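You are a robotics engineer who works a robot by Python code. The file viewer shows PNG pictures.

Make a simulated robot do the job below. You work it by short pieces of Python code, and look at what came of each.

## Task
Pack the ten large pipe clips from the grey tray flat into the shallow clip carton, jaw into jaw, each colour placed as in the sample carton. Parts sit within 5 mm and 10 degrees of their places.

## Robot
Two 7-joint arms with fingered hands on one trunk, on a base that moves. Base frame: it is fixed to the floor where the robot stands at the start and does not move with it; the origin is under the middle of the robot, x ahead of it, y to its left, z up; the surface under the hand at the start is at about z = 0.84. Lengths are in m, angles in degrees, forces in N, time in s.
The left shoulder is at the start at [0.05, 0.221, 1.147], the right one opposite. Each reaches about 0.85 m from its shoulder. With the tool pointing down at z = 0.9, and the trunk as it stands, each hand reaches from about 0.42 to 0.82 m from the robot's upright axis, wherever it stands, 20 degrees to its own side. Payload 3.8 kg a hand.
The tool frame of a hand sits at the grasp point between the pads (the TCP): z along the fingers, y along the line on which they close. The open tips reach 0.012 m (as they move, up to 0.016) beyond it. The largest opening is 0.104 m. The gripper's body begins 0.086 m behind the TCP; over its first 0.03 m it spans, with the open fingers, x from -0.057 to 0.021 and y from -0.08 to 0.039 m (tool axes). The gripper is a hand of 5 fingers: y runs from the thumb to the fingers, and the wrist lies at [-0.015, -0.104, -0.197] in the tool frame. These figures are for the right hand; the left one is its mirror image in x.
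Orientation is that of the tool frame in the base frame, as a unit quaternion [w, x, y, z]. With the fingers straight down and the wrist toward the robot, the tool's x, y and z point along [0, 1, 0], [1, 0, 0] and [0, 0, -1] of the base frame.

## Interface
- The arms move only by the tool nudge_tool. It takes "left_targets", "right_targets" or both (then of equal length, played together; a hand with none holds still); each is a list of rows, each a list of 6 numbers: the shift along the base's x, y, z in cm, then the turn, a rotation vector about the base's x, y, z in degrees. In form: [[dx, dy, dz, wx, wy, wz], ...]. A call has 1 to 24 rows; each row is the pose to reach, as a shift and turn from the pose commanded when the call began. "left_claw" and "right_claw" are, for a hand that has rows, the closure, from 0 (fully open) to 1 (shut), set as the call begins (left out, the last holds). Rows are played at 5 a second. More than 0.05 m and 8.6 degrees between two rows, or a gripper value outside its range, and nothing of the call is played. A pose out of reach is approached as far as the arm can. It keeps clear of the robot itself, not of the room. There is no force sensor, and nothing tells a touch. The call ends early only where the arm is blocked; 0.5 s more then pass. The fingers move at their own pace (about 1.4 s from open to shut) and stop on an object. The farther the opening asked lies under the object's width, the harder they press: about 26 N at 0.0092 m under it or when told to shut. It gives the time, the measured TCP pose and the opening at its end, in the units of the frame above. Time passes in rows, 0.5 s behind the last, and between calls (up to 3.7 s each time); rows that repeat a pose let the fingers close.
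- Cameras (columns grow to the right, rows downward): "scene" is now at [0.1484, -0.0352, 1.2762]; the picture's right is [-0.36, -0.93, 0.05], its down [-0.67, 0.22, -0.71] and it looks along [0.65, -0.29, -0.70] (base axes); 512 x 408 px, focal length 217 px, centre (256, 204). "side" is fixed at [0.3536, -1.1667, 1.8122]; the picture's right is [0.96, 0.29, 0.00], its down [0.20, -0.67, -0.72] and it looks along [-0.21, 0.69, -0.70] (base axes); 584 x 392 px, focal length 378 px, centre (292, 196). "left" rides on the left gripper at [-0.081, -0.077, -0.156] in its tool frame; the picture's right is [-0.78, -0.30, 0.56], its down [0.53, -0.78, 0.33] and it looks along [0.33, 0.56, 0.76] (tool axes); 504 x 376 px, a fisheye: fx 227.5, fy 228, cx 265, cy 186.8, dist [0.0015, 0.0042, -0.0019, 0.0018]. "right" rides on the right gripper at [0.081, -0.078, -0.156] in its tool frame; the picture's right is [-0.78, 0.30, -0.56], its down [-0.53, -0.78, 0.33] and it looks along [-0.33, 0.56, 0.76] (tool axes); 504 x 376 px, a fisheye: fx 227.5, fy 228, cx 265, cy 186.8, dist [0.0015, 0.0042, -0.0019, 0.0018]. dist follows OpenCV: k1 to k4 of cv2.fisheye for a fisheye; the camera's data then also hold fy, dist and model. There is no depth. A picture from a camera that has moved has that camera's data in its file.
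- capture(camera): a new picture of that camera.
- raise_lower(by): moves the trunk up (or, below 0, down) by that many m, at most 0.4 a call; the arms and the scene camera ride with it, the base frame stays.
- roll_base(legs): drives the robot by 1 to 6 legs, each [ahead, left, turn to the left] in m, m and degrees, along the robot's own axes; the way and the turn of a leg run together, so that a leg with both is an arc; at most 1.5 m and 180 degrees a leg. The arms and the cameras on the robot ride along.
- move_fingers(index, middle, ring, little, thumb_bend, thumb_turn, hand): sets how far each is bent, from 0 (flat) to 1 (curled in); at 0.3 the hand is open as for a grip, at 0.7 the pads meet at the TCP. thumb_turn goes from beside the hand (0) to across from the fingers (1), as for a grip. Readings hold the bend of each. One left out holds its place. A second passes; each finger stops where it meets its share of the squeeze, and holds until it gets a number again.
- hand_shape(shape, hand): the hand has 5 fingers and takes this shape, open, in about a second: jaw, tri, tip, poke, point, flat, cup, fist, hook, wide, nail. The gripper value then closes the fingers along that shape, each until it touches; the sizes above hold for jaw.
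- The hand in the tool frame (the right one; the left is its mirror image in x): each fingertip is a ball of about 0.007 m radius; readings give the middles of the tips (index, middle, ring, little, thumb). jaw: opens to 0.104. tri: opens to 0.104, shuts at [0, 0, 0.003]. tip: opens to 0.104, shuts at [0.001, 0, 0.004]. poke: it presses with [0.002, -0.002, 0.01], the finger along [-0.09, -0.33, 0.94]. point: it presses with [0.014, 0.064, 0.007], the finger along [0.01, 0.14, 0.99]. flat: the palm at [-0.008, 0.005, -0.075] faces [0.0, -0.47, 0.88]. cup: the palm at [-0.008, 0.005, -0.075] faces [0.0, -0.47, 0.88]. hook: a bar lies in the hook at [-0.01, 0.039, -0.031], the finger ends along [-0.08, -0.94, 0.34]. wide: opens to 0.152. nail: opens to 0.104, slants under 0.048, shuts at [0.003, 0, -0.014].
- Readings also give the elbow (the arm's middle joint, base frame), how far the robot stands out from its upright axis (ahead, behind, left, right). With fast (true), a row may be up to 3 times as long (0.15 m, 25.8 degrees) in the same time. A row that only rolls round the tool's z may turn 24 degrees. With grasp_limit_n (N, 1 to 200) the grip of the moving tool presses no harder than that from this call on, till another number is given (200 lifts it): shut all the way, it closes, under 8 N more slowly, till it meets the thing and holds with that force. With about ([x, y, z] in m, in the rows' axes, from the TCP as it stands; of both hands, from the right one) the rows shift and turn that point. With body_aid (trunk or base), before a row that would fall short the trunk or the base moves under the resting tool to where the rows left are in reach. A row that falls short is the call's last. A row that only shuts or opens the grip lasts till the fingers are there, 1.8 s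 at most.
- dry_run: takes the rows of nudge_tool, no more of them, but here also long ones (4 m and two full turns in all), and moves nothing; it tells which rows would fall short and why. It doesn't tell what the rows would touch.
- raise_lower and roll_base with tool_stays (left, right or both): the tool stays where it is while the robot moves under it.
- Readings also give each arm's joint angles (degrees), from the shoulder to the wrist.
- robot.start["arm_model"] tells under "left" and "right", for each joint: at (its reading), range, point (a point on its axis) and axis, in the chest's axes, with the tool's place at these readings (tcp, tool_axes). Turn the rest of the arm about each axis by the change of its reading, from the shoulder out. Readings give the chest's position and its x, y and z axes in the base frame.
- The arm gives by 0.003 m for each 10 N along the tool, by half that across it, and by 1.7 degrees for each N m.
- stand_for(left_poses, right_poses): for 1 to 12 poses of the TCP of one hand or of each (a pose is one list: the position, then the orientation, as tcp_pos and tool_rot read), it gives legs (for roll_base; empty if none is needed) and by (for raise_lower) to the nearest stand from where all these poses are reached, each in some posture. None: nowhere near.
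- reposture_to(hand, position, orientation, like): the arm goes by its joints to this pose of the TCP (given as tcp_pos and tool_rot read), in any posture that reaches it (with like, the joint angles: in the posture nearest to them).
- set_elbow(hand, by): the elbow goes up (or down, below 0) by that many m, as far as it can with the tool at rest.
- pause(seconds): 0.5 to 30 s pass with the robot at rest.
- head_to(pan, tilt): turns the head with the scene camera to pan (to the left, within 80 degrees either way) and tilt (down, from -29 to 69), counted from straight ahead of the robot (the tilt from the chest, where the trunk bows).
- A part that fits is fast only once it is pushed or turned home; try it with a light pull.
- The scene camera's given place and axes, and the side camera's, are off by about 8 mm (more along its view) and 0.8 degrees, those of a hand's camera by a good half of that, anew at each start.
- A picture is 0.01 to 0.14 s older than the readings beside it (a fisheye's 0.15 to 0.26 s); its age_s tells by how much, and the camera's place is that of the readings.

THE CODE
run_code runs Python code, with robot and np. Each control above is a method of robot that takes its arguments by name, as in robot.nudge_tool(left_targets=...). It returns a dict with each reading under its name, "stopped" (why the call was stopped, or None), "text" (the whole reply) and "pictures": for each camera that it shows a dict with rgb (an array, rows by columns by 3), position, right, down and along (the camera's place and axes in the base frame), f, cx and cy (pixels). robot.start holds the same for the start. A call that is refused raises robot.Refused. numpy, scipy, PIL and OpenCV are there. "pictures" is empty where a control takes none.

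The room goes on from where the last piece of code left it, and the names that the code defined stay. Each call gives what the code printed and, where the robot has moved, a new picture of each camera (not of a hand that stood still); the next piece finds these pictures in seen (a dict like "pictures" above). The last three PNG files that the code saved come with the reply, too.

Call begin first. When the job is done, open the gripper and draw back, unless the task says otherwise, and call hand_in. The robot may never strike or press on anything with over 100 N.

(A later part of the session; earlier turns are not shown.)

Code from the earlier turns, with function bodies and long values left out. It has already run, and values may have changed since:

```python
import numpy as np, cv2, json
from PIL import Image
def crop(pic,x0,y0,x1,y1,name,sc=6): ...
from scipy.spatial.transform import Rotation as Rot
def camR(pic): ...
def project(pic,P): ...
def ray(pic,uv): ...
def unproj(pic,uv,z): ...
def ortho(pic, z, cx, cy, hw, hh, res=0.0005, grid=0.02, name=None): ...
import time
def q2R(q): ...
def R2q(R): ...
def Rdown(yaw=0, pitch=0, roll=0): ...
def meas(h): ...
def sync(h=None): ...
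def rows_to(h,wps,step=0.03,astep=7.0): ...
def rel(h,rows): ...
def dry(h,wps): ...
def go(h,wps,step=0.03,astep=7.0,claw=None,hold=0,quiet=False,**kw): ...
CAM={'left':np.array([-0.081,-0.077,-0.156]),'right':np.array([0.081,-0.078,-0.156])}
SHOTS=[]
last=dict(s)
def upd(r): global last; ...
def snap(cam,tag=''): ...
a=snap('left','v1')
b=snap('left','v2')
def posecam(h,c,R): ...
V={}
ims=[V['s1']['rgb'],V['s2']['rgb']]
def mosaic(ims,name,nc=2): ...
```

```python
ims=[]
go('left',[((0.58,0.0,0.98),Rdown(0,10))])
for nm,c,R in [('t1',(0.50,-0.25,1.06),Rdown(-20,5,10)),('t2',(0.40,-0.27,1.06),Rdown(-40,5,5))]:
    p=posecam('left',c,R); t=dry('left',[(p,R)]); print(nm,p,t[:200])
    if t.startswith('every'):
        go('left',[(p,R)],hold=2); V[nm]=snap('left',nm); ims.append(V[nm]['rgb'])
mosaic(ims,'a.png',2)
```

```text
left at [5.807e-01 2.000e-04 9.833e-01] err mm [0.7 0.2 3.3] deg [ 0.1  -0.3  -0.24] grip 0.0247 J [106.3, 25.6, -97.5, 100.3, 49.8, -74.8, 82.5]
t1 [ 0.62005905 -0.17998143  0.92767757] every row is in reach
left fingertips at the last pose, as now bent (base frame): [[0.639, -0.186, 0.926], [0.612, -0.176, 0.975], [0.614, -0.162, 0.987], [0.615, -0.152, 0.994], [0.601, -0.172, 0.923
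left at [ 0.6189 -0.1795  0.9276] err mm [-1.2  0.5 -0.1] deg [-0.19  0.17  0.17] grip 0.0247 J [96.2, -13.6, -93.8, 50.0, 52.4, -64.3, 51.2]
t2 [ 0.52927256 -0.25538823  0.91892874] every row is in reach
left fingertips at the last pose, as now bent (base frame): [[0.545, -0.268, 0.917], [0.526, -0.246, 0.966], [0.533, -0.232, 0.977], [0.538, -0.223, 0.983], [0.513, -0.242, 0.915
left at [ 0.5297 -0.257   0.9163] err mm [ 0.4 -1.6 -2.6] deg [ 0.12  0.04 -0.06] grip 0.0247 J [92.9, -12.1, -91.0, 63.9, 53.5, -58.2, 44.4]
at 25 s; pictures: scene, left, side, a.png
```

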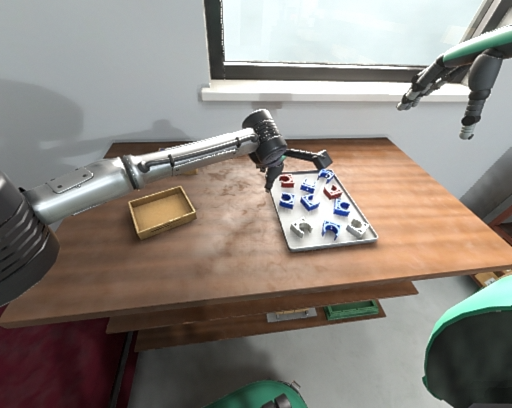

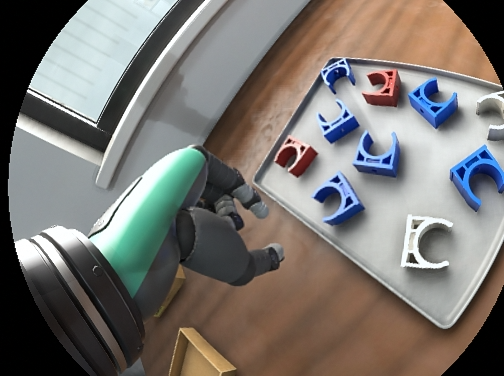

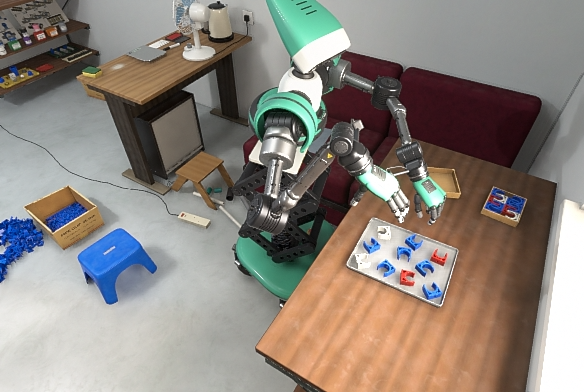

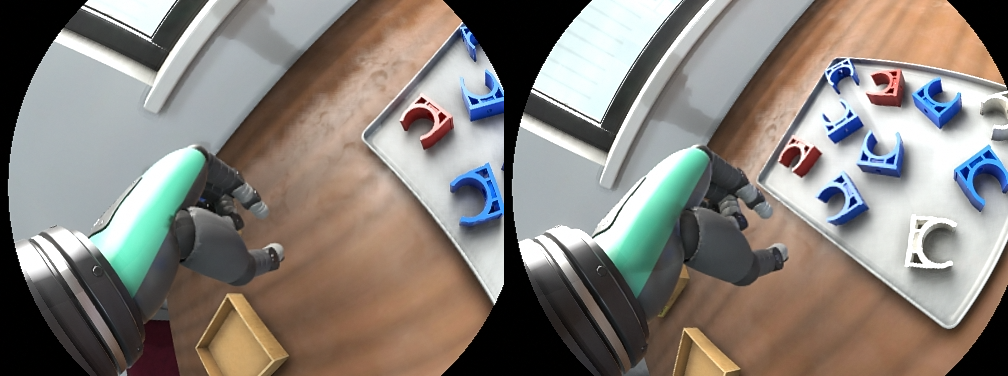

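```python
from scipy.optimize import least_squares
from scipy.ndimage import map_coordinates
CAL={'left':np.zeros(6),'right':np.zeros(6),'scene':np.zeros(6),'side':np.zeros(6)}
def cal(pic,c=None,extra=None):
    # c: shift (m) and turn (rad) in camera axes ; extra: shift and turn in base axes
    c=CAL[pic['cam']] if c is None else c
    R=camR(pic); p=np.asarray(pic['position'])+c[:3]@R
    R=Rot.from_rotvec(c[3:]).as_matrix().T@R
    if extra is not None:
        p=p+extra[:3]; R=R@Rot.from_rotvec(extra[3:]).as_matrix().T
    q=dict(pic); q['position']=p; q['right'],q['down'],q['along']=R
    return q
def T2(pose,pts,z):
    c,s_=np.cos(pose[2]),np.sin(pose[2]); pts=np.asarray(pts,float)
    return np.stack([pose[0]+c*pts[...,0]-s_*pts[...,1],pose[1]+s_*pts[...,0]+c*pts[...,1],np.broadcast_to(z,pts.shape[:-1])],-1)
def samp(im,uv):
    return map_coordinates(im,[uv[...,1],uv[...,0]],order=3,mode='nearest',prefilter=False)
from scipy.ndimage import spline_filter
def gray(pic):
    if 'g' not in pic:
        a=pic['rgb'].astype(float); pic['g']=spline_filter(0.5*a[...,0]+0.5*a[...,1],3)
    return pic['g']
def rimpts(hx,hy,n=14):
    t=np.linspace(-0.88,0.88,n); P=[];N=[]
    for sg in(1,-1):
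        P+= [np.c_[np.full(n,sg*hx),t*hy],np.c_[t*hx,np.full(n,sg*hy)]]
        N+= [np.tile([sg,0],(n,1)),np.tile([0,sg],(n,1))]
    return np.vstack(P),np.vstack(N)
V['L0']=SHOTS[0]
names=['L0','c0','c1','c2','c3','c4','s0','s1','s2']
ims=[]
for n in names:
    ims.append(ortho(V[n],0.865,0.59,0.02,0.1,0.1,0.0006,0.05) if n[0]!='s' else ortho(V[n],0.865,0.81,-0.055,0.1,0.1,0.0006,0.05))
mosaic(ims,'a.png',3)
ims=[ortho(V[n],0.865,0.81,-0.055,0.1,0.1,0.0006,0.05) for n in names[:6]]
mosaic(ims,'b.png',3)
```

```text
at 25 s; pictures: a.png, b.png
```

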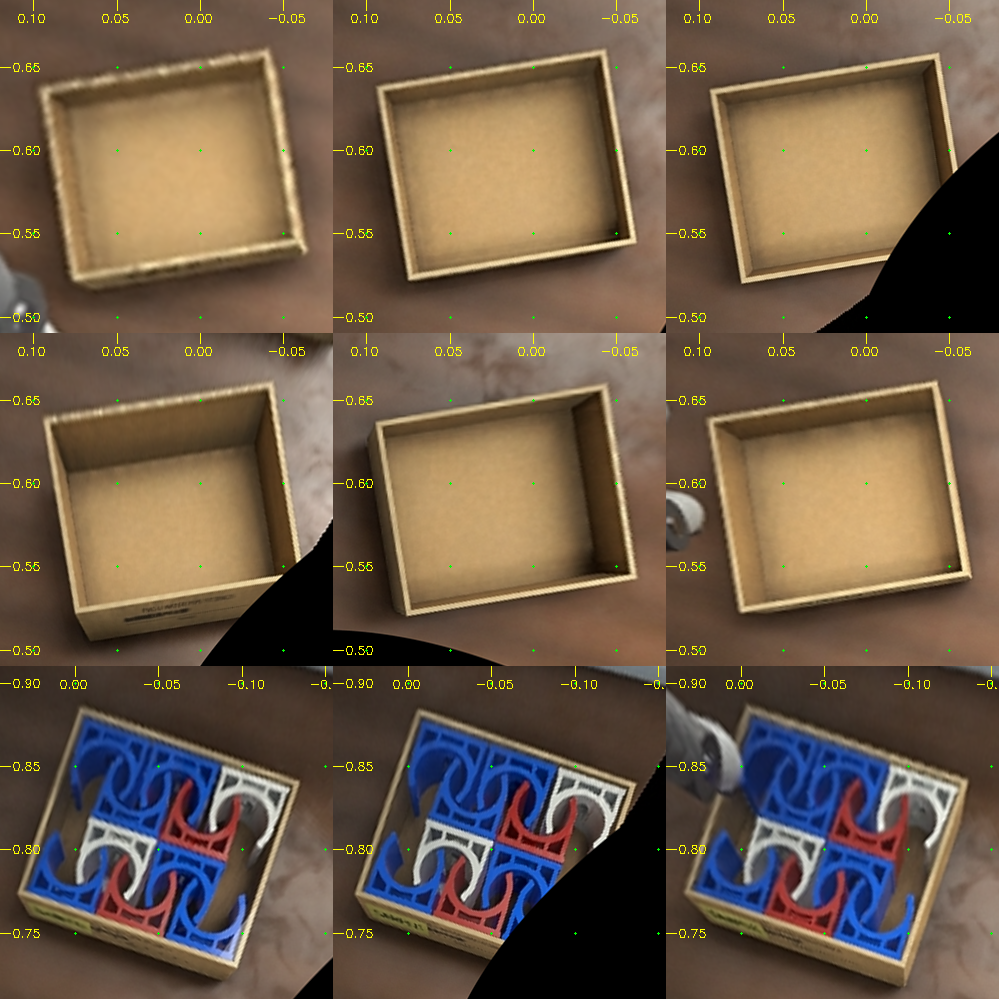

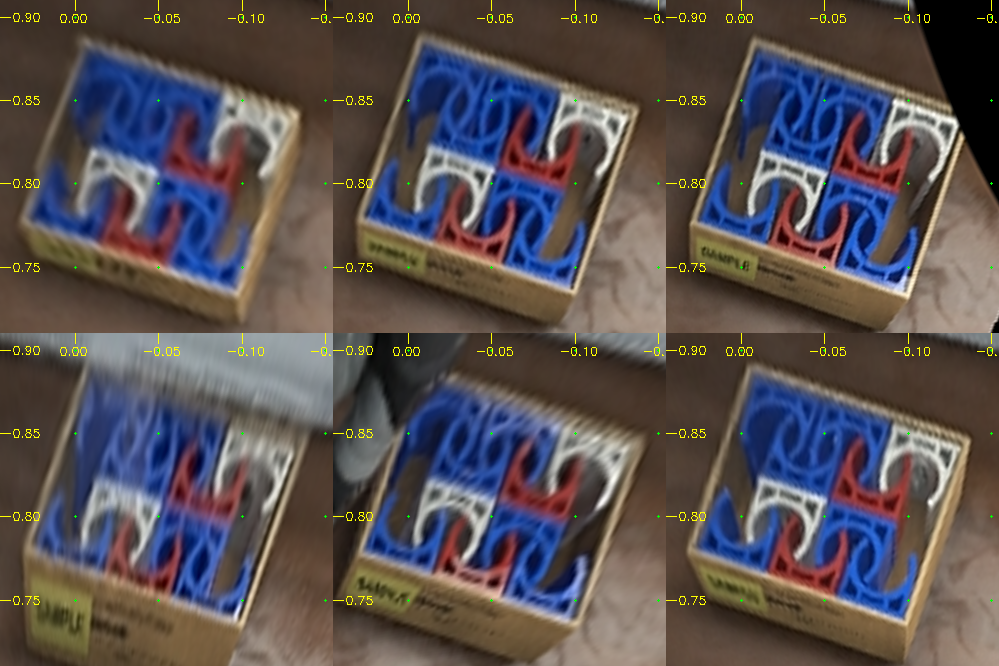

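```python
def valid(pic,uv):
    ok=(uv[...,0]>3)&(uv[...,0]<pic['rgb'].shape[1]-4)&(uv[...,1]>3)&(uv[...,1]<pic['rgb'].shape[0]-4)
    if pic.get('model')=='fisheye': ok&=np.hypot(uv[...,0]-pic['cx'],uv[...,1]-pic['cy'])<252
    return ok
def subpk(d,i):
    if 0<i<len(d)-1:
        den=d[i-1]-2*d[i]+d[i+1]
        if den!=0: return i+np.clip(0.5*(d[i-1]-d[i+1])/den,-1,1)
    return i
def ridge_obs(pic,pose,hx,hy,z,srch=0.003,n=14,thr=18):
    q=cal(pic); P,N=rimpts(hx,hy,n); g=gray(pic)
    t=np.arange(-srch-0.003,srch+0.003+1e-9,0.0002); out=[]
    for p,nn in zip(P,N):
        tt=np.array([-nn[1],nn[0]])
        pts=p+t[:,None,None]*nn+np.linspace(-0.003,0.003,7)[None,:,None]*tt
        uv=project(q,T2(pose,pts,z))
        if not valid(pic,uv).all(): continue
        pr=samp(g,uv).mean(1); d=np.gradient(pr)
        w=15
        sc=np.minimum(d[:-w],-d[w:]); i=np.argmax(sc)
        i0=max(0,i-4)+np.argmax(d[max(0,i-4):i+5]); i1=i+w-4+np.argmax(-d[i+w-4:i+w+5])
        pk=pr[i0:i1+1].max()
        con=min(pk-pr[max(0,i0-6)],pk-pr[min(len(pr)-1,i1+6)])
        if con<thr: continue
        a0,a1=subpk(d,i0),subpk(-d,i1)
        tm=t[0]+0.0002*(a0+a1)/2
        out.append((project(q,T2(pose,p+tm*nn,z)),nn,(a1-a0)*0.0002))
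    return out
box={'c':np.array([0.5908,0.0158,np.radians(9.2)]),'s':np.array([0.808,-0.051,np.radians(-19)])}
HX,HY,ZR=0.0575,0.068,0.865
use=[('L0','c'),('c0','c'),('c1','c'),('c2','c'),('c3','c'),('c4','c'),('s0','s'),('s1','s'),('s2','s'),('c0','s'),('c1','s'),('c4','s'),('L0','s')]
def fitcal(use,cams,iters=3,srch=0.003):
    global HX,HY,ZR
    vs=sorted(set(u[0] for u in use))
    for it in range(iters):
        obs=[(v,b_,ridge_obs(V[v],box[b_],HX,HY,ZR,srch if it==0 else 0.002)) for v,b_ in use]
        obs=[(v,b_,np.array([o[0] for o in ob]),np.array([o[1] for o in ob]),np.array([o[2] for o in ob])) for v,b_,ob in obs if len(ob)>4]
        nc=len(cams)
        x0=np.r_[box['c'],box['s'],HX,HY,ZR,np.concatenate([CAL[c] for c in cams]),np.zeros(6*len(vs))]
        def res(x,detail=False):
            r=[];
            for v,b_,uv,nn,w in obs:
                k=vs.index(v); ci=cams.index(V[v]['cam'])
                q=cal(V[v],x[9+6*ci:15+6*ci],x[9+6*nc+6*k:15+6*nc+6*k]); pose=x[0:3] if b_=='c' else x[3:6]
                W=unproj(q,uv,x[8]); c,s_=np.cos(pose[2]),np.sin(pose[2]); d=W[:,:2]-pose[:2]
                L=np.c_[c*d[:,0]+s_*d[:,1],-s_*d[:,0]+c*d[:,1]]
                e=(L*nn).sum(1)-np.abs(nn)@x[6:8]
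                dist=np.linalg.norm(W-q['position'],axis=1)**2/(q['position'][2]-x[8])
                r.append(e/(dist/227*0.3))
                if detail: print(v,b_,len(e),'rms mm %.2f'%(1000*np.sqrt((e**2).mean())),'w %.1f'%(np.median(w)*1000),(x[9+6*nc+6*k:15+6*nc+6*k]*np.r_[[1000]*3,[57.3]*3]).round(2))
            for ci in range(nc): r.append(x[9+6*ci:15+6*ci]/np.r_[[0.004]*3,[0.008]*3])
            r.append((x[9+6*nc:].reshape(-1,6)/np.r_[[0.0003]*3,[0.001]*3]).ravel())
            return np.concatenate(r)
        so=least_squares(res,x0,loss='soft_l1',x_scale=0.001); x=so.x
        box['c'],box['s'],(HX,HY,ZR)=x[0:3],x[3:6],x[6:9]
        for ci,c in enumerate(cams): CAL[c]=x[9+6*ci:15+6*ci]
    res(x,True)
    sd=np.sqrt(np.diag(np.linalg.inv(so.jac.T@so.jac)))
    print('c',box['c'][:2],np.degrees(box['c'][2]),'s',box['s'][:2],np.degrees(box['s'][2]),HX,HY,ZR,'sd',(sd[:9]*1000).round(2))
    for ci,c in enumerate(cams): print(c,(CAL[c]*np.r_[[1000]*3,[57.3]*3]).round(2),(sd[9+6*ci:15+6*ci]*np.r_[[1000]*3,[57.3]*3]).round(2))
fitcal(use,['left'])
```

```text
L0 c 56 rms mm 0.27 w 4.0 [ 0.28  0.19 -0.01  0.03 -0.14 -0.02]
c0 c 56 rms mm 0.08 w 3.1 [-0.65  0.15  0.03  0.04  0.05  0.06]
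c1 c 43 rms mm 0.06 w 3.1 [ 0.01  0.04  0.58 -0.02 -0.1   0.03]
c2 c 51 rms mm 0.07 w 3.1 [-0.02 -0.38 -0.02 -0.03 -0.   -0.02]
c3 c 56 rms mm 0.08 w 3.1 [-0.22 -0.03 -0.1   0.02  0.04 -0.01]
c4 c 56 rms mm 0.20 w 3.1 [-0.6   0.19 -0.06  0.05  0.06 -0.04]
s0 s 56 rms mm 0.13 w 3.0 [ 0.26 -1.64 -0.04 -0.04  0.01 -0.02]
s1 s 37 rms mm 0.08 w 3.1 [ 0.12 -0.12  0.12 -0.02 -0.03  0.  ]
s2 s 52 rms mm 0.62 w 3.1 [ 0.32  0.21 -0.23  0.03  0.02  0.01]
c0 s 53 rms mm 0.27 w 3.2 [-0.65  0.15  0.03  0.04  0.05  0.06]
c1 s 49 rms mm 0.17 w 3.0 [ 0.01  0.04  0.58 -0.02 -0.1   0.03]
c4 s 56 rms mm 0.30 w 3.4 [-0.6   0.19 -0.06  0.05  0.06 -0.04]
L0 s 35 rms mm 0.64 w 4.4 [ 0.28  0.19 -0.01  0.03 -0.14 -0.02]
c [0.59137785 0.01744704] 9.324210481841053 s [ 0.80760353 -0.0503182 ] -18.632700717440436 0.056520224163444696 0.06703556928607404 0.8664368410441615 sd [0.42 0.48 1.65 0.44 0.55 1.9  0.08 0.1  0.81]
left [-0.77 -0.73  3.58 -0.23  0.17 -0.  ] [0.65 0.58 0.59 0.07 0.07 0.07]
at 25 s; pictures: none, as the robot has not moved
```

```python
def orthoF(pic,pose,z,hx,hy,res=0.0002,docal=True):
    q=cal(pic) if docal else pic
    W=int(round(2*hy/res));H=int(round(2*hx/res))
    jj,ii=np.meshgrid(np.arange(W),np.arange(H))
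    uv=project(q,T2(pose,np.stack([hx-ii*res,hy-jj*res],-1),z)).astype(np.float32)
    return cv2.remap(pic['rgb'],uv[...,0],uv[...,1],cv2.INTER_CUBIC)
def ticks(im,hx,hy,res,st=0.01):
    for x in np.arange(-np.floor(hx/st),np.floor(hx/st)+1)*st:
        i=int(round((hx-x)/res)); cv2.putText(im,'%d'%round(x*1000),(2,i+4),0,0.4,(255,255,0),1)
        for y in np.arange(-np.floor(hy/st),np.floor(hy/st)+1)*st:
            cv2.circle(im,(int(round((hy-y)/res)),i),1,(0,255,0),-1)
    for y in np.arange(-np.floor(hy/st),np.floor(hy/st)+1)*st:
        cv2.putText(im,'%d'%round(y*1000),(int(round((hy-y)/res))-10,12),0,0.4,(255,255,0),1)
    return im
Image.fromarray(ticks(orthoF(V['s1'],box['s'],0.8655,0.065,0.075,0.000125),0.065,0.075,0.000125)).save('a.png')
ims=[ortho(cal(V[n]),0.863,0.52,-0.35,0.12,0.14,0.0004,0.02) for n in('t1','t2')]
mosaic(ims,'b.png')
Image.fromarray(ticks(orthoF(V['t2'],[0.420,-0.293,np.radians(195)],0.863,0.035,0.035,0.0001),0.035,0.035,0.0001,0.005)).save('c.png')
```

```text
at 25 s; pictures: a.png, b.png, c.png
```

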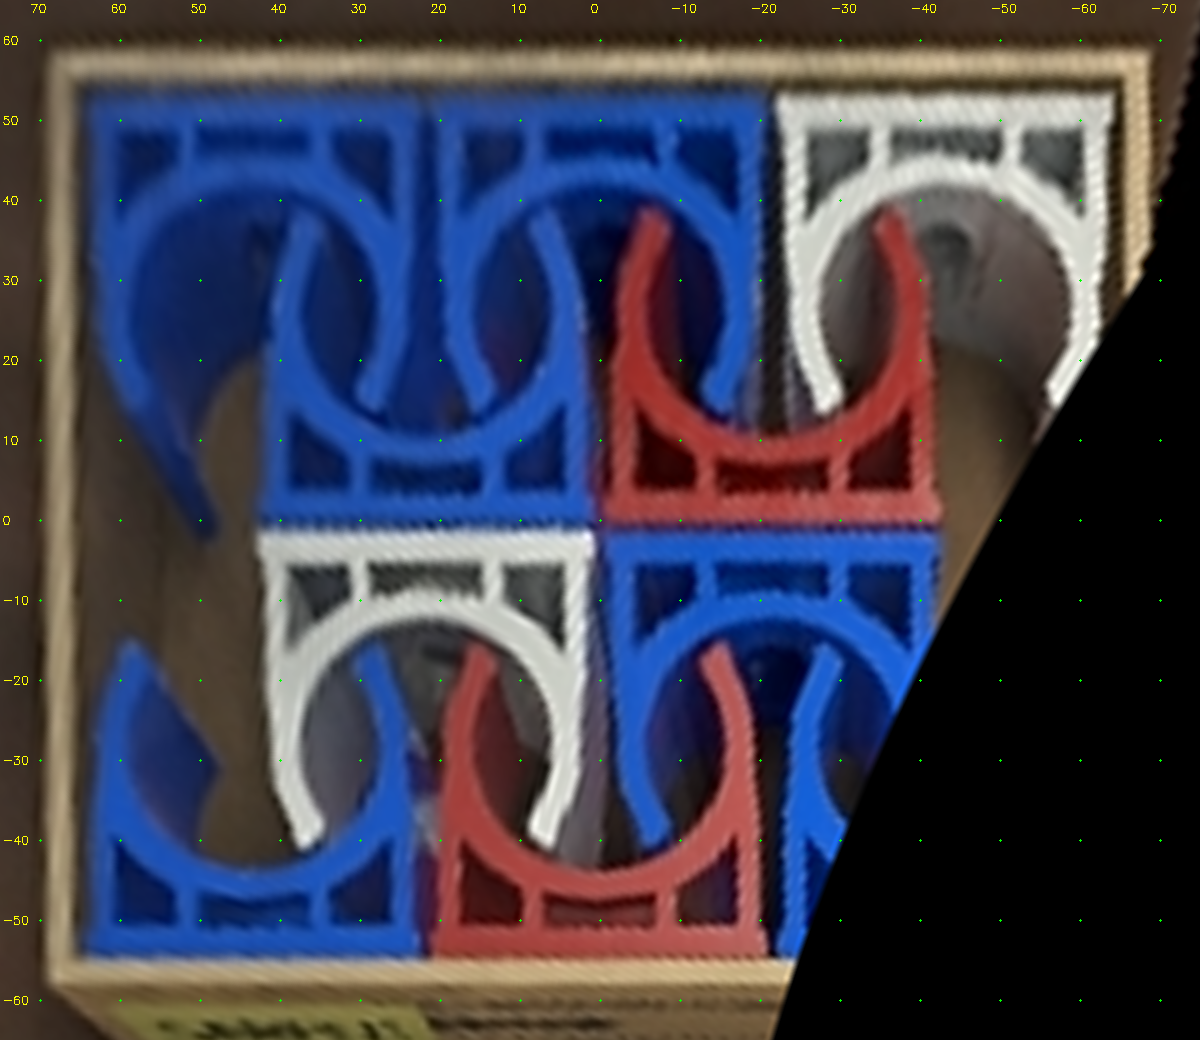

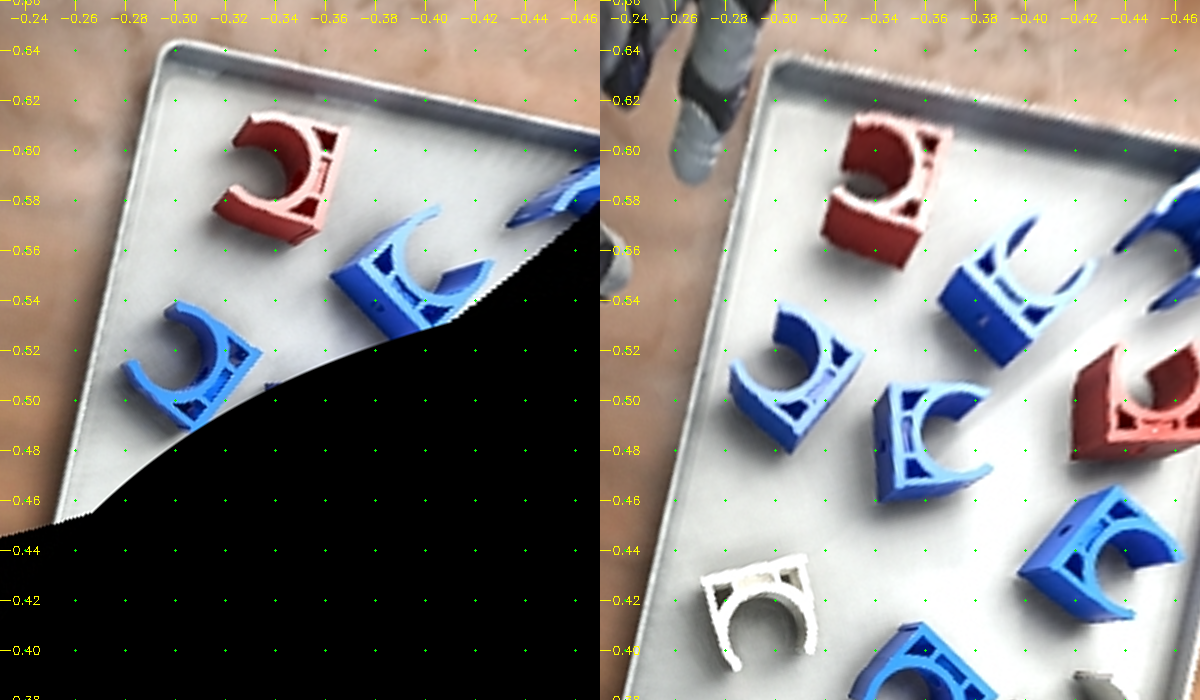

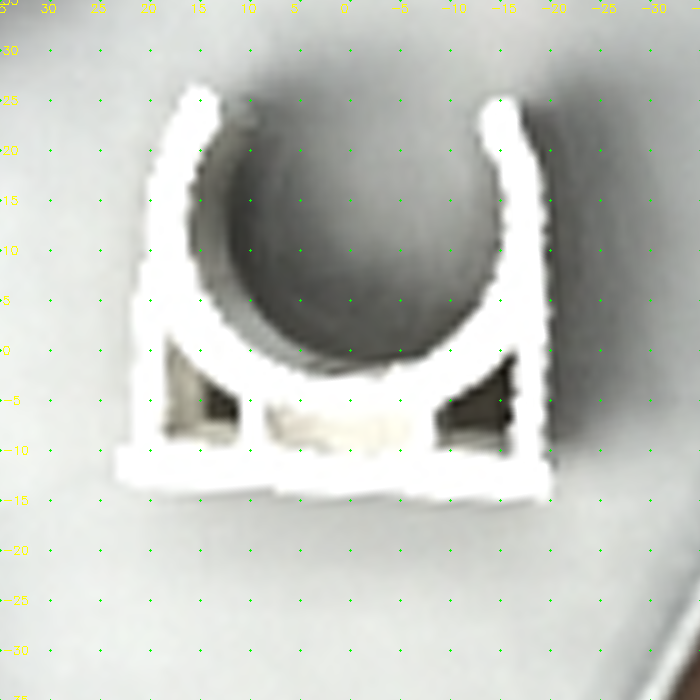

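```python
from scipy.optimize import minimize
from scipy.ndimage import gaussian_filter
G=dict(uc=0.0272,ri=0.016,ro=0.0192,hw=0.021,tb=0.0038,ang=40.,sw=0.0200)
def clip_polys(G=G):
    uc,ri,ro,hw,tb,ang,sw=[G[k] for k in('uc','ri','ro','hw','tb','ang','sw')]
    a=np.radians(np.linspace(90,90-ang,6)); b=np.radians(np.linspace(90-ang,270+ang,40))
    half=np.vstack([[0,hw],[tb,hw],[tb,sw],np.c_[uc+ro*np.cos(a),ro*np.sin(a)]])
    outer=np.vstack([half,np.c_[uc+ri*np.cos(b),ri*np.sin(b)],half[::-1]*[1,-1]])
    def hole(v0,v1):
        v=np.linspace(v0,v1,7); return np.vstack([[tb,v1],[tb,v0],np.c_[uc-np.sqrt(ro**2-v**2),v]])
    return [outer,hole(-0.0073,0.0073),hole(0.0094,0.0172),hole(-0.0172,-0.0094)]
def sample_polys(polys,ds=0.0015):
    P=[];N=[];I=[]
    for k,po in enumerate(polys):
        q=np.vstack([po,po[:1]]); seg=np.diff(q,axis=0); L=np.linalg.norm(seg,axis=1); S=np.r_[0,np.cumsum(L)]
        area=np.sum(q[:-1,0]*q[1:,1]-q[1:,0]*q[:-1,1])
        n=int(S[-1]/ds); ss=(np.arange(n)+0.5)*S[-1]/n; i=np.searchsorted(S,ss)-1
        t=seg[i]/L[i,None]; P.append(q[i]+t*(ss-S[i])[:,None])
        nn=np.c_[t[:,1],-t[:,0]]*np.sign(area)*(1 if k==0 else -1); N.append(nn); I+= [k]*n
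    return np.vstack(P),np.vstack(N),np.array(I)
POLY=clip_polys(); CP,CN,CI=sample_polys(POLY)
def chans(pic,sig=0):
    key='ch%g'%sig
    if key not in pic:
        a=np.sqrt(pic['rgb'].astype(float)+8)*16
        pic[key]=[spline_filter(gaussian_filter(a[...,k],sig) if sig else a[...,k],3) for k in range(3)]
    return pic[key]
def P3(pose,pts):
    # pose: x,y,yaw,z[,rx,ry] (tilt about own u and v axes)
    pts=np.asarray(pts,float)
    if pts.shape[-1]==2: pts=np.concatenate([pts,np.zeros(pts.shape[:-1]+(1,))],-1)
    return pts@poseR(pose).as_matrix().T+np.array([pose[0],pose[1],pose[3]])
def poseR(pose):
    R=Rot.from_rotvec([0,0,pose[2]])
    if len(pose)>4: R=R*Rot.from_rotvec([pose[4],pose[5],0])
    return R
def escore(q,pose,sig=0,P=None,N=None,mask=None,per=False):
    P=CP if P is None else P; N=CN if N is None else N
    W=P3(pose,P); uv=project(q,W); nn=np.c_[N,np.zeros(len(N))]@poseR(pose).as_matrix().T
    tt=np.c_[-N[:,1],N[:,0],np.zeros(len(N))]@poseR(pose).as_matrix().T
    dn=project(q,W+nn*1e-4)-uv; dt=project(q,W+tt*1e-4)-uv
    n2=np.c_[dt[:,1],-dt[:,0]]; n2/=np.linalg.norm(n2,axis=1,keepdims=True)+1e-12; n2*=np.sign((n2*dn).sum(1))[:,None]
    h=max(0.6,sig)
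    d=np.stack([samp(c,uv-n2*h)-samp(c,uv+n2*h) for c in chans(q,sig)],-1)
    m=np.linalg.norm(d,axis=1); sc=np.sqrt(m+6)-np.sqrt(6)
    ok=valid(q,uv) if mask is None else mask
    if per: return sc,ok,uv
    return (sc*ok).sum()/len(P)
def fitclip(pics,pose,free=(0,1,2),coarse=False,masks=None,sigs=(1.0,0)):
    pose=np.array(pose,float); qs=[]
    for p in pics:
        for sg in set(sigs)|{1.0}: chans(p,sg)
        qs.append(cal(p))
    scl=np.array([1e-3,1e-3,0.04,1e-3,0.05,0.05])[list(free)]
    def shift(pose0,x):
        # turn about the ring's middle region so that the parameters are decoupled
        p=pose0.copy(); c0=P3(pose0,[0.017,0]); p[list(free)]+=x*scl
        c1=P3(p,[0.017,0]); want=c0+np.array([p[0]-pose0[0],p[1]-pose0[1],p[3]-pose0[3]])
        d=want-c1; p[0]+=d[0];p[1]+=d[1];p[3]+=d[2]; return p
    def tot(p,sg,ms): return sum(escore(q,p,sg,mask=m) for q,m in zip(qs,ms))
    def mk(p): 
        ms=[valid(q,project(q,P3(p,CP))) for q in qs]
        if masks is not None: ms=[m&masks(q,P3(p,CP)) for m,q in zip(ms,qs)]
        return ms
    if coarse:
        best=(-1,None); ms=mk(pose); g=np.arange(-coarse,coarse+0.1,1.5)
        for dx in g:
            for dy in g:
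                for da in(-3,-1.5,0,1.5,3):
                    x=np.zeros(len(free)); x[:3]=dx,dy,da; p=shift(pose,x); v=tot(p,1.0,ms)
                    if v>best[0]: best=(v,p)
        pose=best[1]
    for sg in sigs:
        ms=mk(pose); n=len(free)
        so=minimize(lambda x:-tot(shift(pose,x),sg,ms),np.zeros(n),method='Nelder-Mead',options=dict(initial_simplex=np.vstack([np.zeros(n),np.eye(n)*0.5]),xatol=0.02,fatol=1e-4,maxfev=800))
        pose=shift(pose,so.x)
    return pose,-so.fun/len(pics)
def overlay(pic,poses,ctr,half=45,sc=8,boxp=None,extra=None,H=None):
    q=cal(pic); c=project(q,np.array(ctr,float)); x0=int(c[0]-half); y0=int(c[1]-half)
    M=np.array([[sc,0,-x0*sc],[0,sc,-y0*sc]],float)
    im=cv2.warpAffine(pic['rgb'],M,(2*half*sc,2*half*sc),flags=cv2.INTER_CUBIC)
    def dr(W,col,cl=True):
        uv=(project(q,W)-[x0,y0])*sc; cv2.polylines(im,[np.round(uv*8).astype(np.int32)],cl,col,1,cv2.LINE_AA,3)
    for p in poses:
        for po in POLY: dr(P3(p,po),(0,255,0))
        if H: dr(P3(p,np.c_[POLY[0],np.full(len(POLY[0]),-H)]),(255,0,255))
    if boxp is not None:
        for d in(-0.0015,0.0015):
            cs=np.array([[1,1],[1,-1],[-1,-1],[-1,1],[1,1]])*[HX+d,HY+d]
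            dr(T2(boxp,np.vstack([np.linspace(cs[i],cs[i+1],12) for i in range(4)]),ZR),(0,255,255))
    for W in (extra or []): dr(W,(255,255,0))
    return im
def inbox(bp,x,y,a,z): 
    w=T2(bp,[x,y],z); return np.array([w[0],w[1],bp[2]+a,z])
def tobox(bp,p):
    c,s_=np.cos(bp[2]),np.sin(bp[2]); d=np.array(p[:2])-bp[:2]
    return np.array([(c*d[0]+s_*d[1])*1000,(-s_*d[0]+c*d[1])*1000,(np.degrees(p[2]-bp[2])+90)%360-90,p[3]*1000]+list(np.degrees(p[4:])))
LAY=[(54,43,180,'b'),(54,0,180,'b'),(54,-43,180,'w'),(0.5,21.5,0,'b'),(0.5,-21.5,0,'r'),(-0.5,21.5,180,'w'),(-0.5,-21.5,180,'b'),(-54,43,0,'b'),(-54,0,0,'r'),(-54,-43,0,'b')]
t0=time.time()
SP=[]
for x,y,a_,c in LAY:
    p,sc=fitclip([V['s0'],V['s1'],V['c1'],V['s2']],inbox(box['s'],x/1000,y/1000,np.radians(a_),0.865),free=(0,1,2,3))
    SP.append(p); print(c,tobox(box['s'],p).round(1),round(sc,2))
print(time.time()-t0)
Image.fromarray(overlay(V['s1'],SP,[*box['s'][:2],0.865],80,7,box['s'])).save('a.png')
```

```text
b [ 53.7  42.9 179.1 865.3] 3.93
b [ 5.440e+01 -3.000e-01  1.786e+02  8.646e+02] 4.42
w [ 55.1 -43.2 179.9 863.5] 6.27
b [-1.000e-01  2.180e+01  0.000e+00  8.644e+02] 4.78
r [ 6.000e-01 -2.160e+01  3.000e-01  8.641e+02] 4.8
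w [-8.000e-01  2.180e+01  1.796e+02  8.648e+02] 6.42
b [ -0.  -21.6 179.3 863.9] 4.52
b [-5.480e+01  4.320e+01  3.000e-01  8.653e+02] 4.25
r [-54.8   0.    0.  865.1] 5.17
b [-5.410e+01 -4.320e+01  4.000e-01  8.641e+02] 4.1
7.572808742523193
at 25 s; pictures: a.png
```

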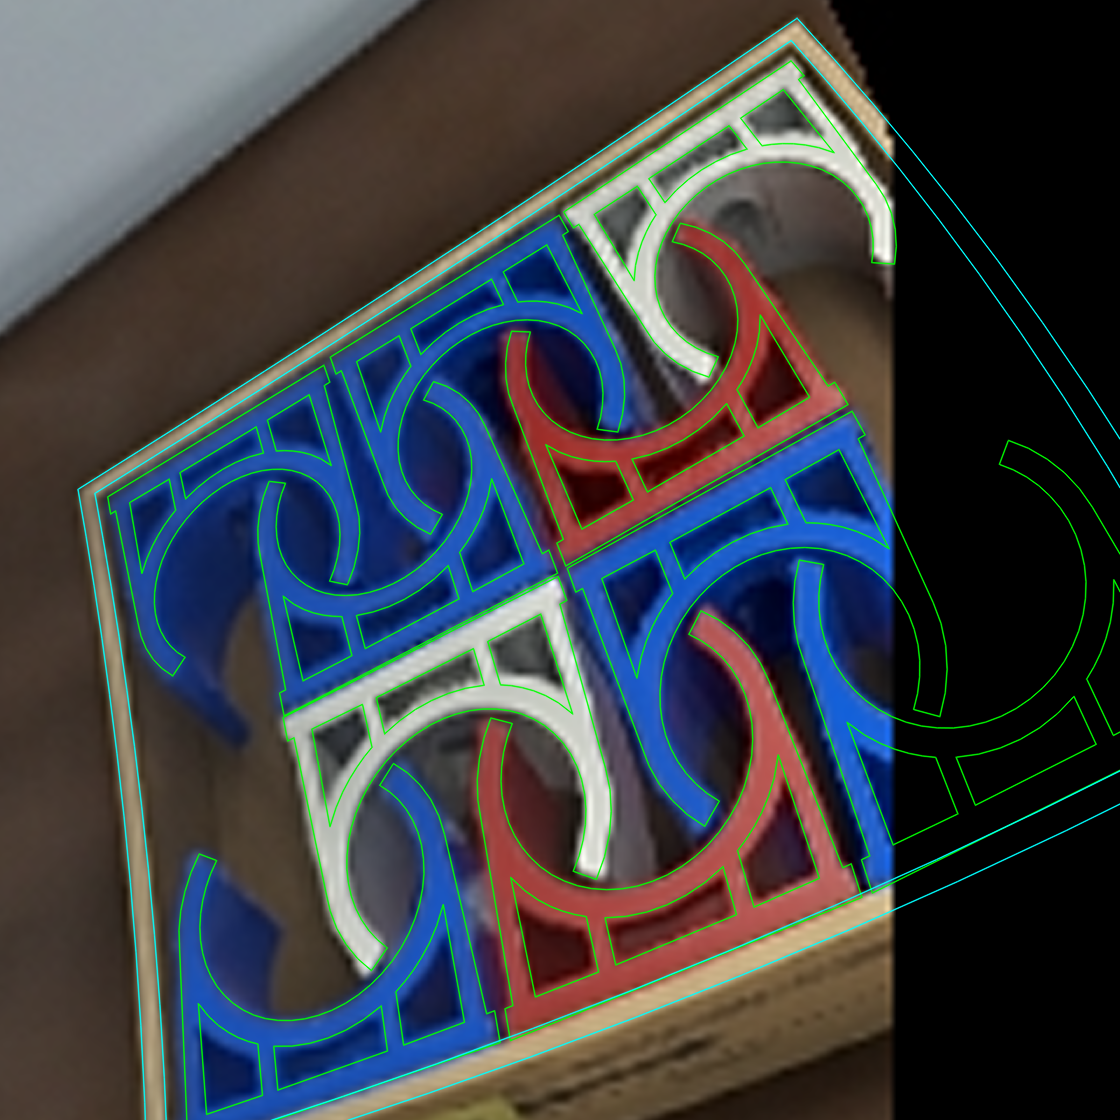

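```python
np.set_printoptions(suppress=True,linewidth=150)
go('left',[((0.56,-0.2,1.0),Rdown(-30,5)),((0.58,0.30,1.02),Rdown(0,5))],step=0.04)
upd(robot.hand_shape(shape='tip',hand='right'))
ims=[]
go('right',[((0.45,-0.46,1.05),Rdown(0,5))],claw=0.75)
for nm,c,R in [('r1',(0.42,-0.42,1.12),Rdown(0,0,0)),('r2',(0.50,-0.44,1.08),Rdown(30,0,-5)),('r3',(0.55,-0.12,1.08),Rdown(60,5,-10)),('r4',(0.57,0.0,1.07),Rdown(10,0,-5)),('r5',(0.48,0.03,1.04),Rdown(0,20,-15)),('r6',(0.50,0.08,1.10),Rdown(-10,5,-10))]:
    p=posecam('right',c,R); t=dry('right',[(p,R)]); print(nm,p,t[:t.find('\n')])
    if t.startswith('every'):
        go('right',[(p,R)],hold=4); V[nm]=snap('right',nm); ims.append(V[nm]['rgb'])
mosaic(ims,'a.png',3)
```

```text
left at [0.5807 0.2997 1.0201] err mm [ 0.7 -0.3  0.1] deg [ 0.01 -0.19 -0.24] grip 0.0247 J [97.4, 69.3, -79.5, 105.7, 66.5, -65.8, 39.9]
right at [ 0.4501 -0.4595  1.0512] err mm [0.1 0.5 1.2] deg [-0.25  0.06  0.07] grip 0.0327 J [10.7, 61.2, 34.0, 114.2, 66.4, -91.0, 6.3]
r1 [ 0.498 -0.501  0.964] every row is in reach
right at [ 0.4981 -0.5013  0.9624] err mm [ 0.1 -0.3 -1.6] deg [ 0.24 -0.08  0.  ] grip 0.022 J [14.7, 63.5, 17.7, 97.8, 65.1, -78.7, -0.7]
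r2 [ 0.61469401 -0.48265586  0.93165324] every row is in reach
right at [ 0.6146 -0.4826  0.9302] err mm [-0.1  0.1 -1.5] deg [ 0.34  0.17 -0.16] grip 0.022 J [58.3, 49.3, -15.5, 60.2, 67.5, -78.5, -43.8]
r3 [ 0.68747573 -0.09560214  0.94776473] every row is in reach
right at [ 0.688  -0.0963  0.9483] err mm [ 0.5 -0.7  0.5] deg [0.13 0.25 0.06] grip 0.022 J [69.6, 16.0, -32.7, 62.4, 58.4, -73.7, -40.7]
r4 [ 0.66318796 -0.07931106  0.92165324] every row is in reach
right at [ 0.6659 -0.0787  0.9217] err mm [2.7 0.6 0. ] deg [ 0.13 -0.2   0.  ] grip 0.022 J [64.3, 12.5, -39.9, 75.6, 23.4, -82.1, 22.7]
r5 [ 0.59766291 -0.08861576  0.94478056] every row is in reach
right at [ 0.6    -0.088   0.9438] err mm [ 2.3  0.6 -1. ] deg [ 0.05 -0.13  0.03] grip 0.022 J [54.0, 21.2, -49.9, 105.6, -3.4, -91.1, 43.8]
r6 [ 0.56994596 -0.04084037  0.96776473] every row is in reach
right at [ 0.5704 -0.0414  0.967 ] err mm [ 0.5 -0.6 -0.8] deg [-0.11 -0.34  0.2 ] grip 0.022 J [62.5, 8.9, -48.0, 96.4, 5.8, -109.1, 48.0]
at 44 s; pictures: scene, right, left, side, a.png
```

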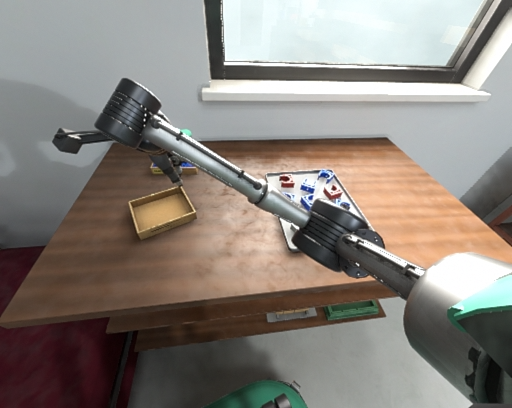

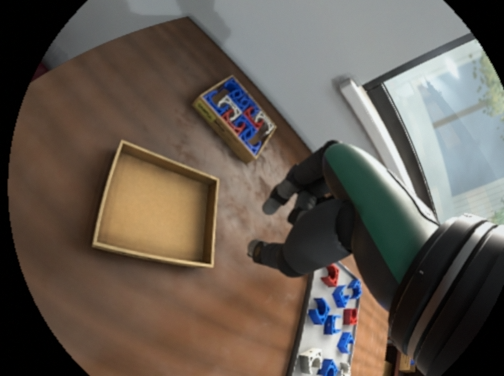

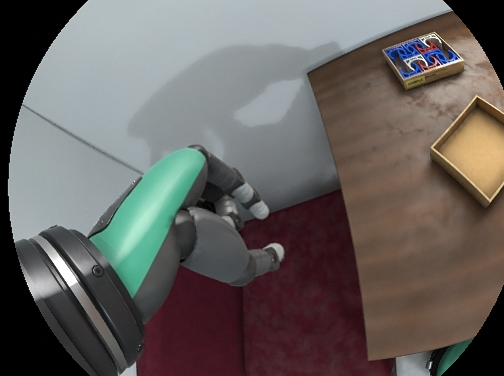

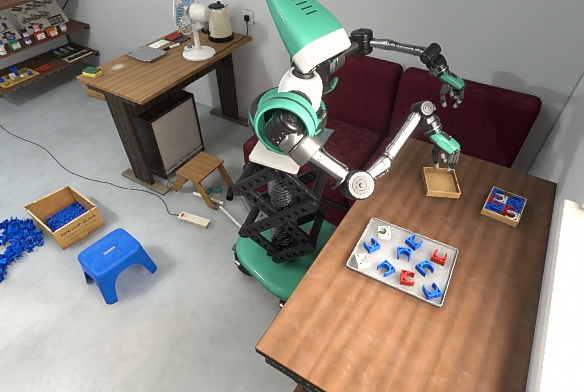

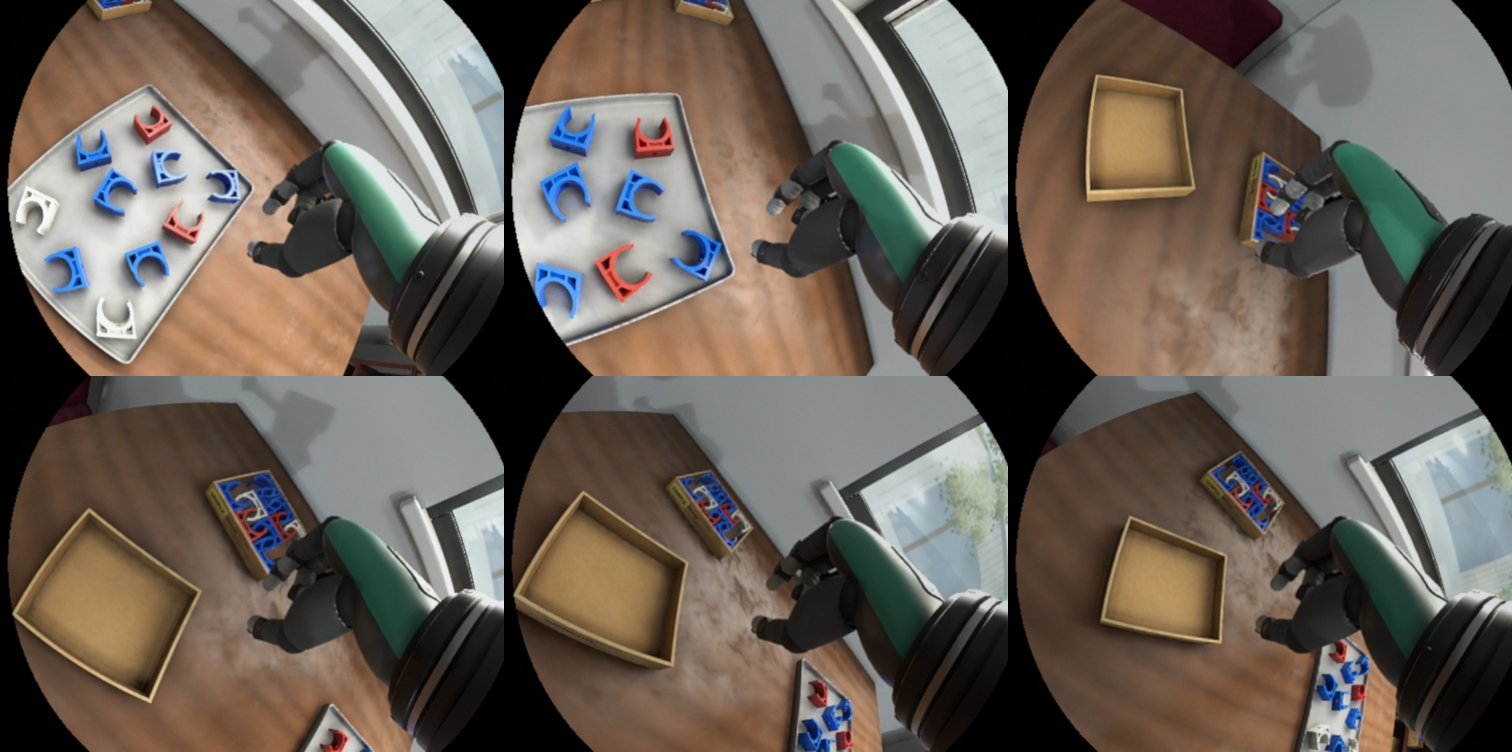

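```python
print(last['right_elbow'],last['chest position'],last['robot x, y, heading'])
V['R0']=SHOTS[1]
use2=use+[('r3','c'),('r4','c'),('r5','c'),('r6','c'),('r6','s'),('r5','s')]
fitcal(use2,['left','right'],iters=4,srch=0.004)
ims=[ortho(cal(V[n]),0.863,0.48,-0.385,0.15,0.17,0.0004,0.02) for n in('r1','r2')]
mosaic(ims,'b.png')
```

```text
[0.2984, -0.2436, 0.994] [0.0107, 0.0003, 1.1518] [-0.001, 0.0033, 0.0]
L0 c 55 rms mm 0.27 w 4.0 [ 0.29  0.2  -0.    0.04 -0.13 -0.02]
c0 c 56 rms mm 0.07 w 3.1 [-0.68  0.19  0.02  0.04  0.05  0.05]
c1 c 43 rms mm 0.05 w 3.1 [ 0.02  0.07  0.55 -0.02 -0.1   0.02]
c2 c 51 rms mm 0.07 w 3.1 [-0.06 -0.36 -0.03 -0.03 -0.   -0.02]
c3 c 56 rms mm 0.09 w 3.1 [-0.25 -0.07 -0.11  0.02  0.05 -0.01]
c4 c 56 rms mm 0.21 w 3.1 [-0.6   0.22 -0.04  0.05  0.07 -0.04]
s0 s 56 rms mm 0.13 w 3.0 [ 0.26 -1.66 -0.05 -0.04  0.01 -0.02]
s1 s 37 rms mm 0.09 w 3.1 [ 0.11 -0.16  0.12 -0.02 -0.03  0.  ]
s2 s 52 rms mm 0.17 w 3.1 [ 0.33  0.18 -0.25  0.02  0.02  0.02]
c0 s 53 rms mm 0.26 w 3.2 [-0.68  0.19  0.02  0.04  0.05  0.05]
c1 s 49 rms mm 0.16 w 3.0 [ 0.02  0.07  0.55 -0.02 -0.1   0.02]
c4 s 56 rms mm 0.31 w 3.4 [-0.6   0.22 -0.04  0.05  0.07 -0.04]
L0 s 36 rms mm 0.66 w 4.4 [ 0.29  0.2  -0.    0.04 -0.13 -0.02]
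r3 c 56 rms mm 0.09 w 3.5 [ 0.07 -0.07  0.52  0.02 -0.03 -0.01]
r4 c 54 rms mm 0.07 w 3.4 [-0.11  0.05 -0.28  0.    0.02  0.  ]
r5 c 53 rms mm 0.07 w 3.4 [ 0.13  0.3  -0.08  0.02 -0.02  0.02]
r6 c 56 rms mm 0.10 w 3.5 [-0.03 -0.24  0.05 -0.    0.03 -0.01]
r6 s 38 rms mm 0.36 w 4.3 [-0.03 -0.24  0.05 -0.    0.03 -0.01]
r5 s 37 rms mm 0.22 w 4.2 [ 0.13  0.3  -0.08  0.02 -0.02  0.02]
c [0.59127264 0.0174893 ] 9.322476434147552 s [ 0.80753667 -0.05036501] -18.621195077428528 0.05653214404842693 0.06702838739273985 0.8663129203946023 sd [0.32 0.34 1.55 0.36 0.41 1.83 0.08 0.09 0.7 ]
left [-0.68 -0.6   3.57 -0.22  0.17 -0.01] [0.6  0.43 0.51 0.07 0.07 0.07]
right [ 0.12  1.86 -1.51 -0.03  0.12  0.46] [0.64 0.51 0.59 0.08 0.09 0.08]
at 44 s; pictures: b.png
```

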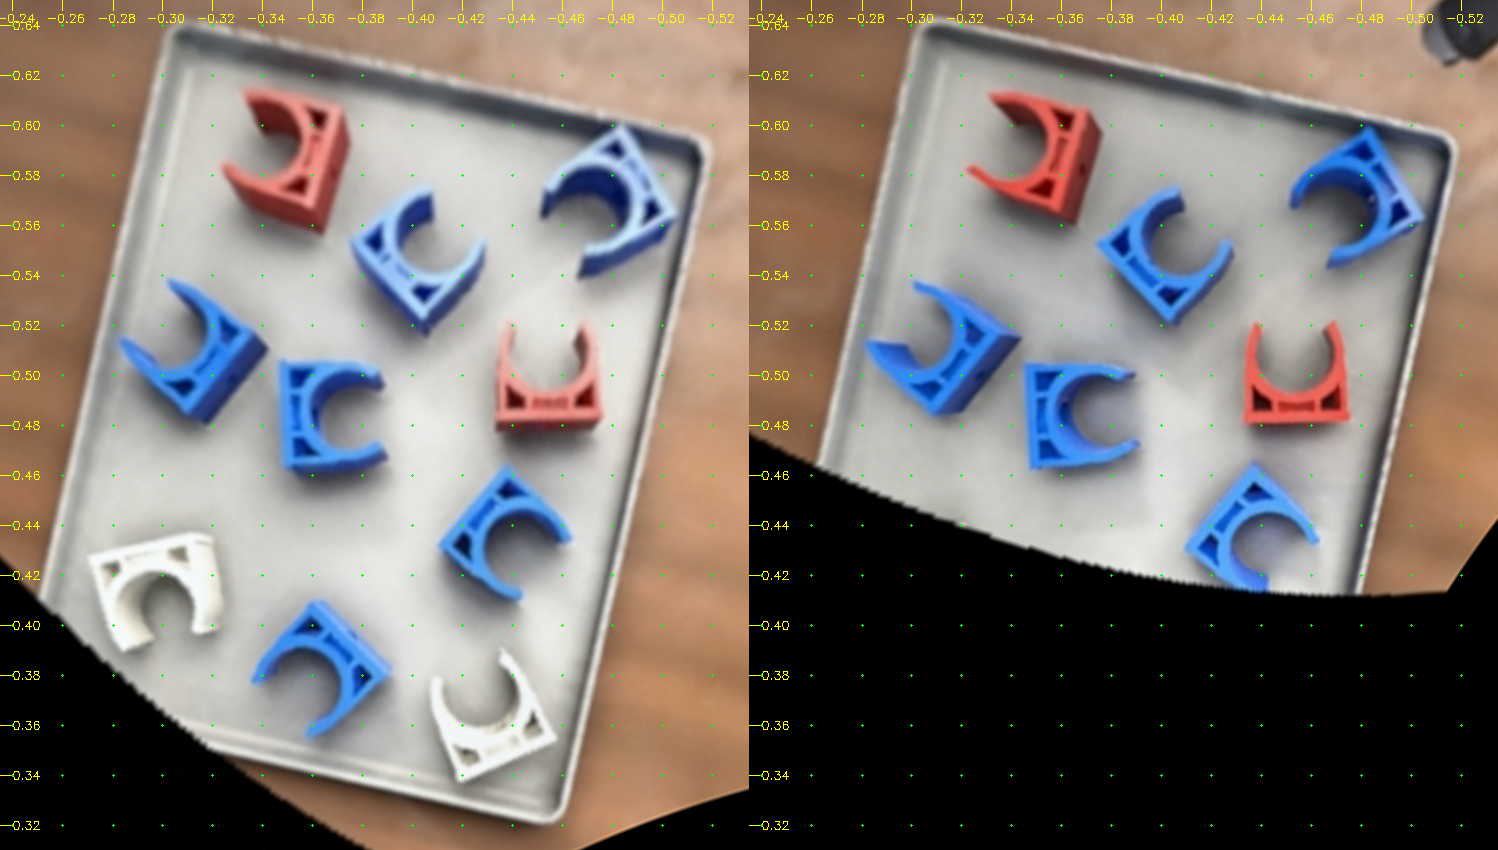

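```python
init={1:(0.588,-0.364,77,'r'),2:(0.538,-0.389,-42,'b'),3:(0.581,-0.494,118,'b'),4:(0.502,-0.322,52,'b'),5:(0.484,-0.348,-87,'b'),
      6:(0.482,-0.454,0,'r'),7:(0.448,-0.424,-128,'b'),8:(0.432,-0.291,193,'w'),9:(0.394,-0.374,140,'b'),10:(0.346,-0.439,25,'w')}
CL={}
for k,(x,y,a_,c) in init.items():
    p0=np.array([x,y,np.radians(a_),0.863])
    pics=[V[n] for n in('r1','r2','t1','t2') if valid(V[n],project(cal(V[n]),P3(p0,CP))).mean()>0.7]
    p,sc=fitclip(pics,p0,free=(0,1,2,3))
    CL[k]=p; print(k,c,len(pics),p[[0,1,3]].round(4),np.degrees(p[2]).round(1),round(sc,2))
Image.fromarray(overlay(V['t2'],CL.values(),[0.48,-0.34,0.865],125,5,H=0.021)).save('a.png')
Image.fromarray(overlay(V['r1'],CL.values(),[0.47,-0.385,0.865],130,5,H=0.021)).save('b.png')
```

```text
1 r 4 [ 0.5886 -0.3649  0.8617] 73.8 4.84
2 b 4 [ 0.5374 -0.3887  0.8636] -46.2 3.8
3 b 3 [ 0.5828 -0.4934  0.8635] 121.7 5.16
4 b 4 [ 0.5025 -0.3226  0.8618] 51.1 4.16
5 b 3 [ 0.4846 -0.3463  0.8644] -87.4 4.0
6 r 3 [ 0.4817 -0.4544  0.8627] 2.1 3.97
7 b 3 [ 0.4496 -0.423   0.8627] -130.2 3.72
8 w 2 [ 0.4333 -0.2906  0.8644] 192.9 3.41
9 b 2 [ 0.3965 -0.3752  0.8615] 135.5 4.27
10 w 1 [ 0.3472 -0.4377  0.8692] 24.1 3.47
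at 44 s; pictures: a.png, b.png
```

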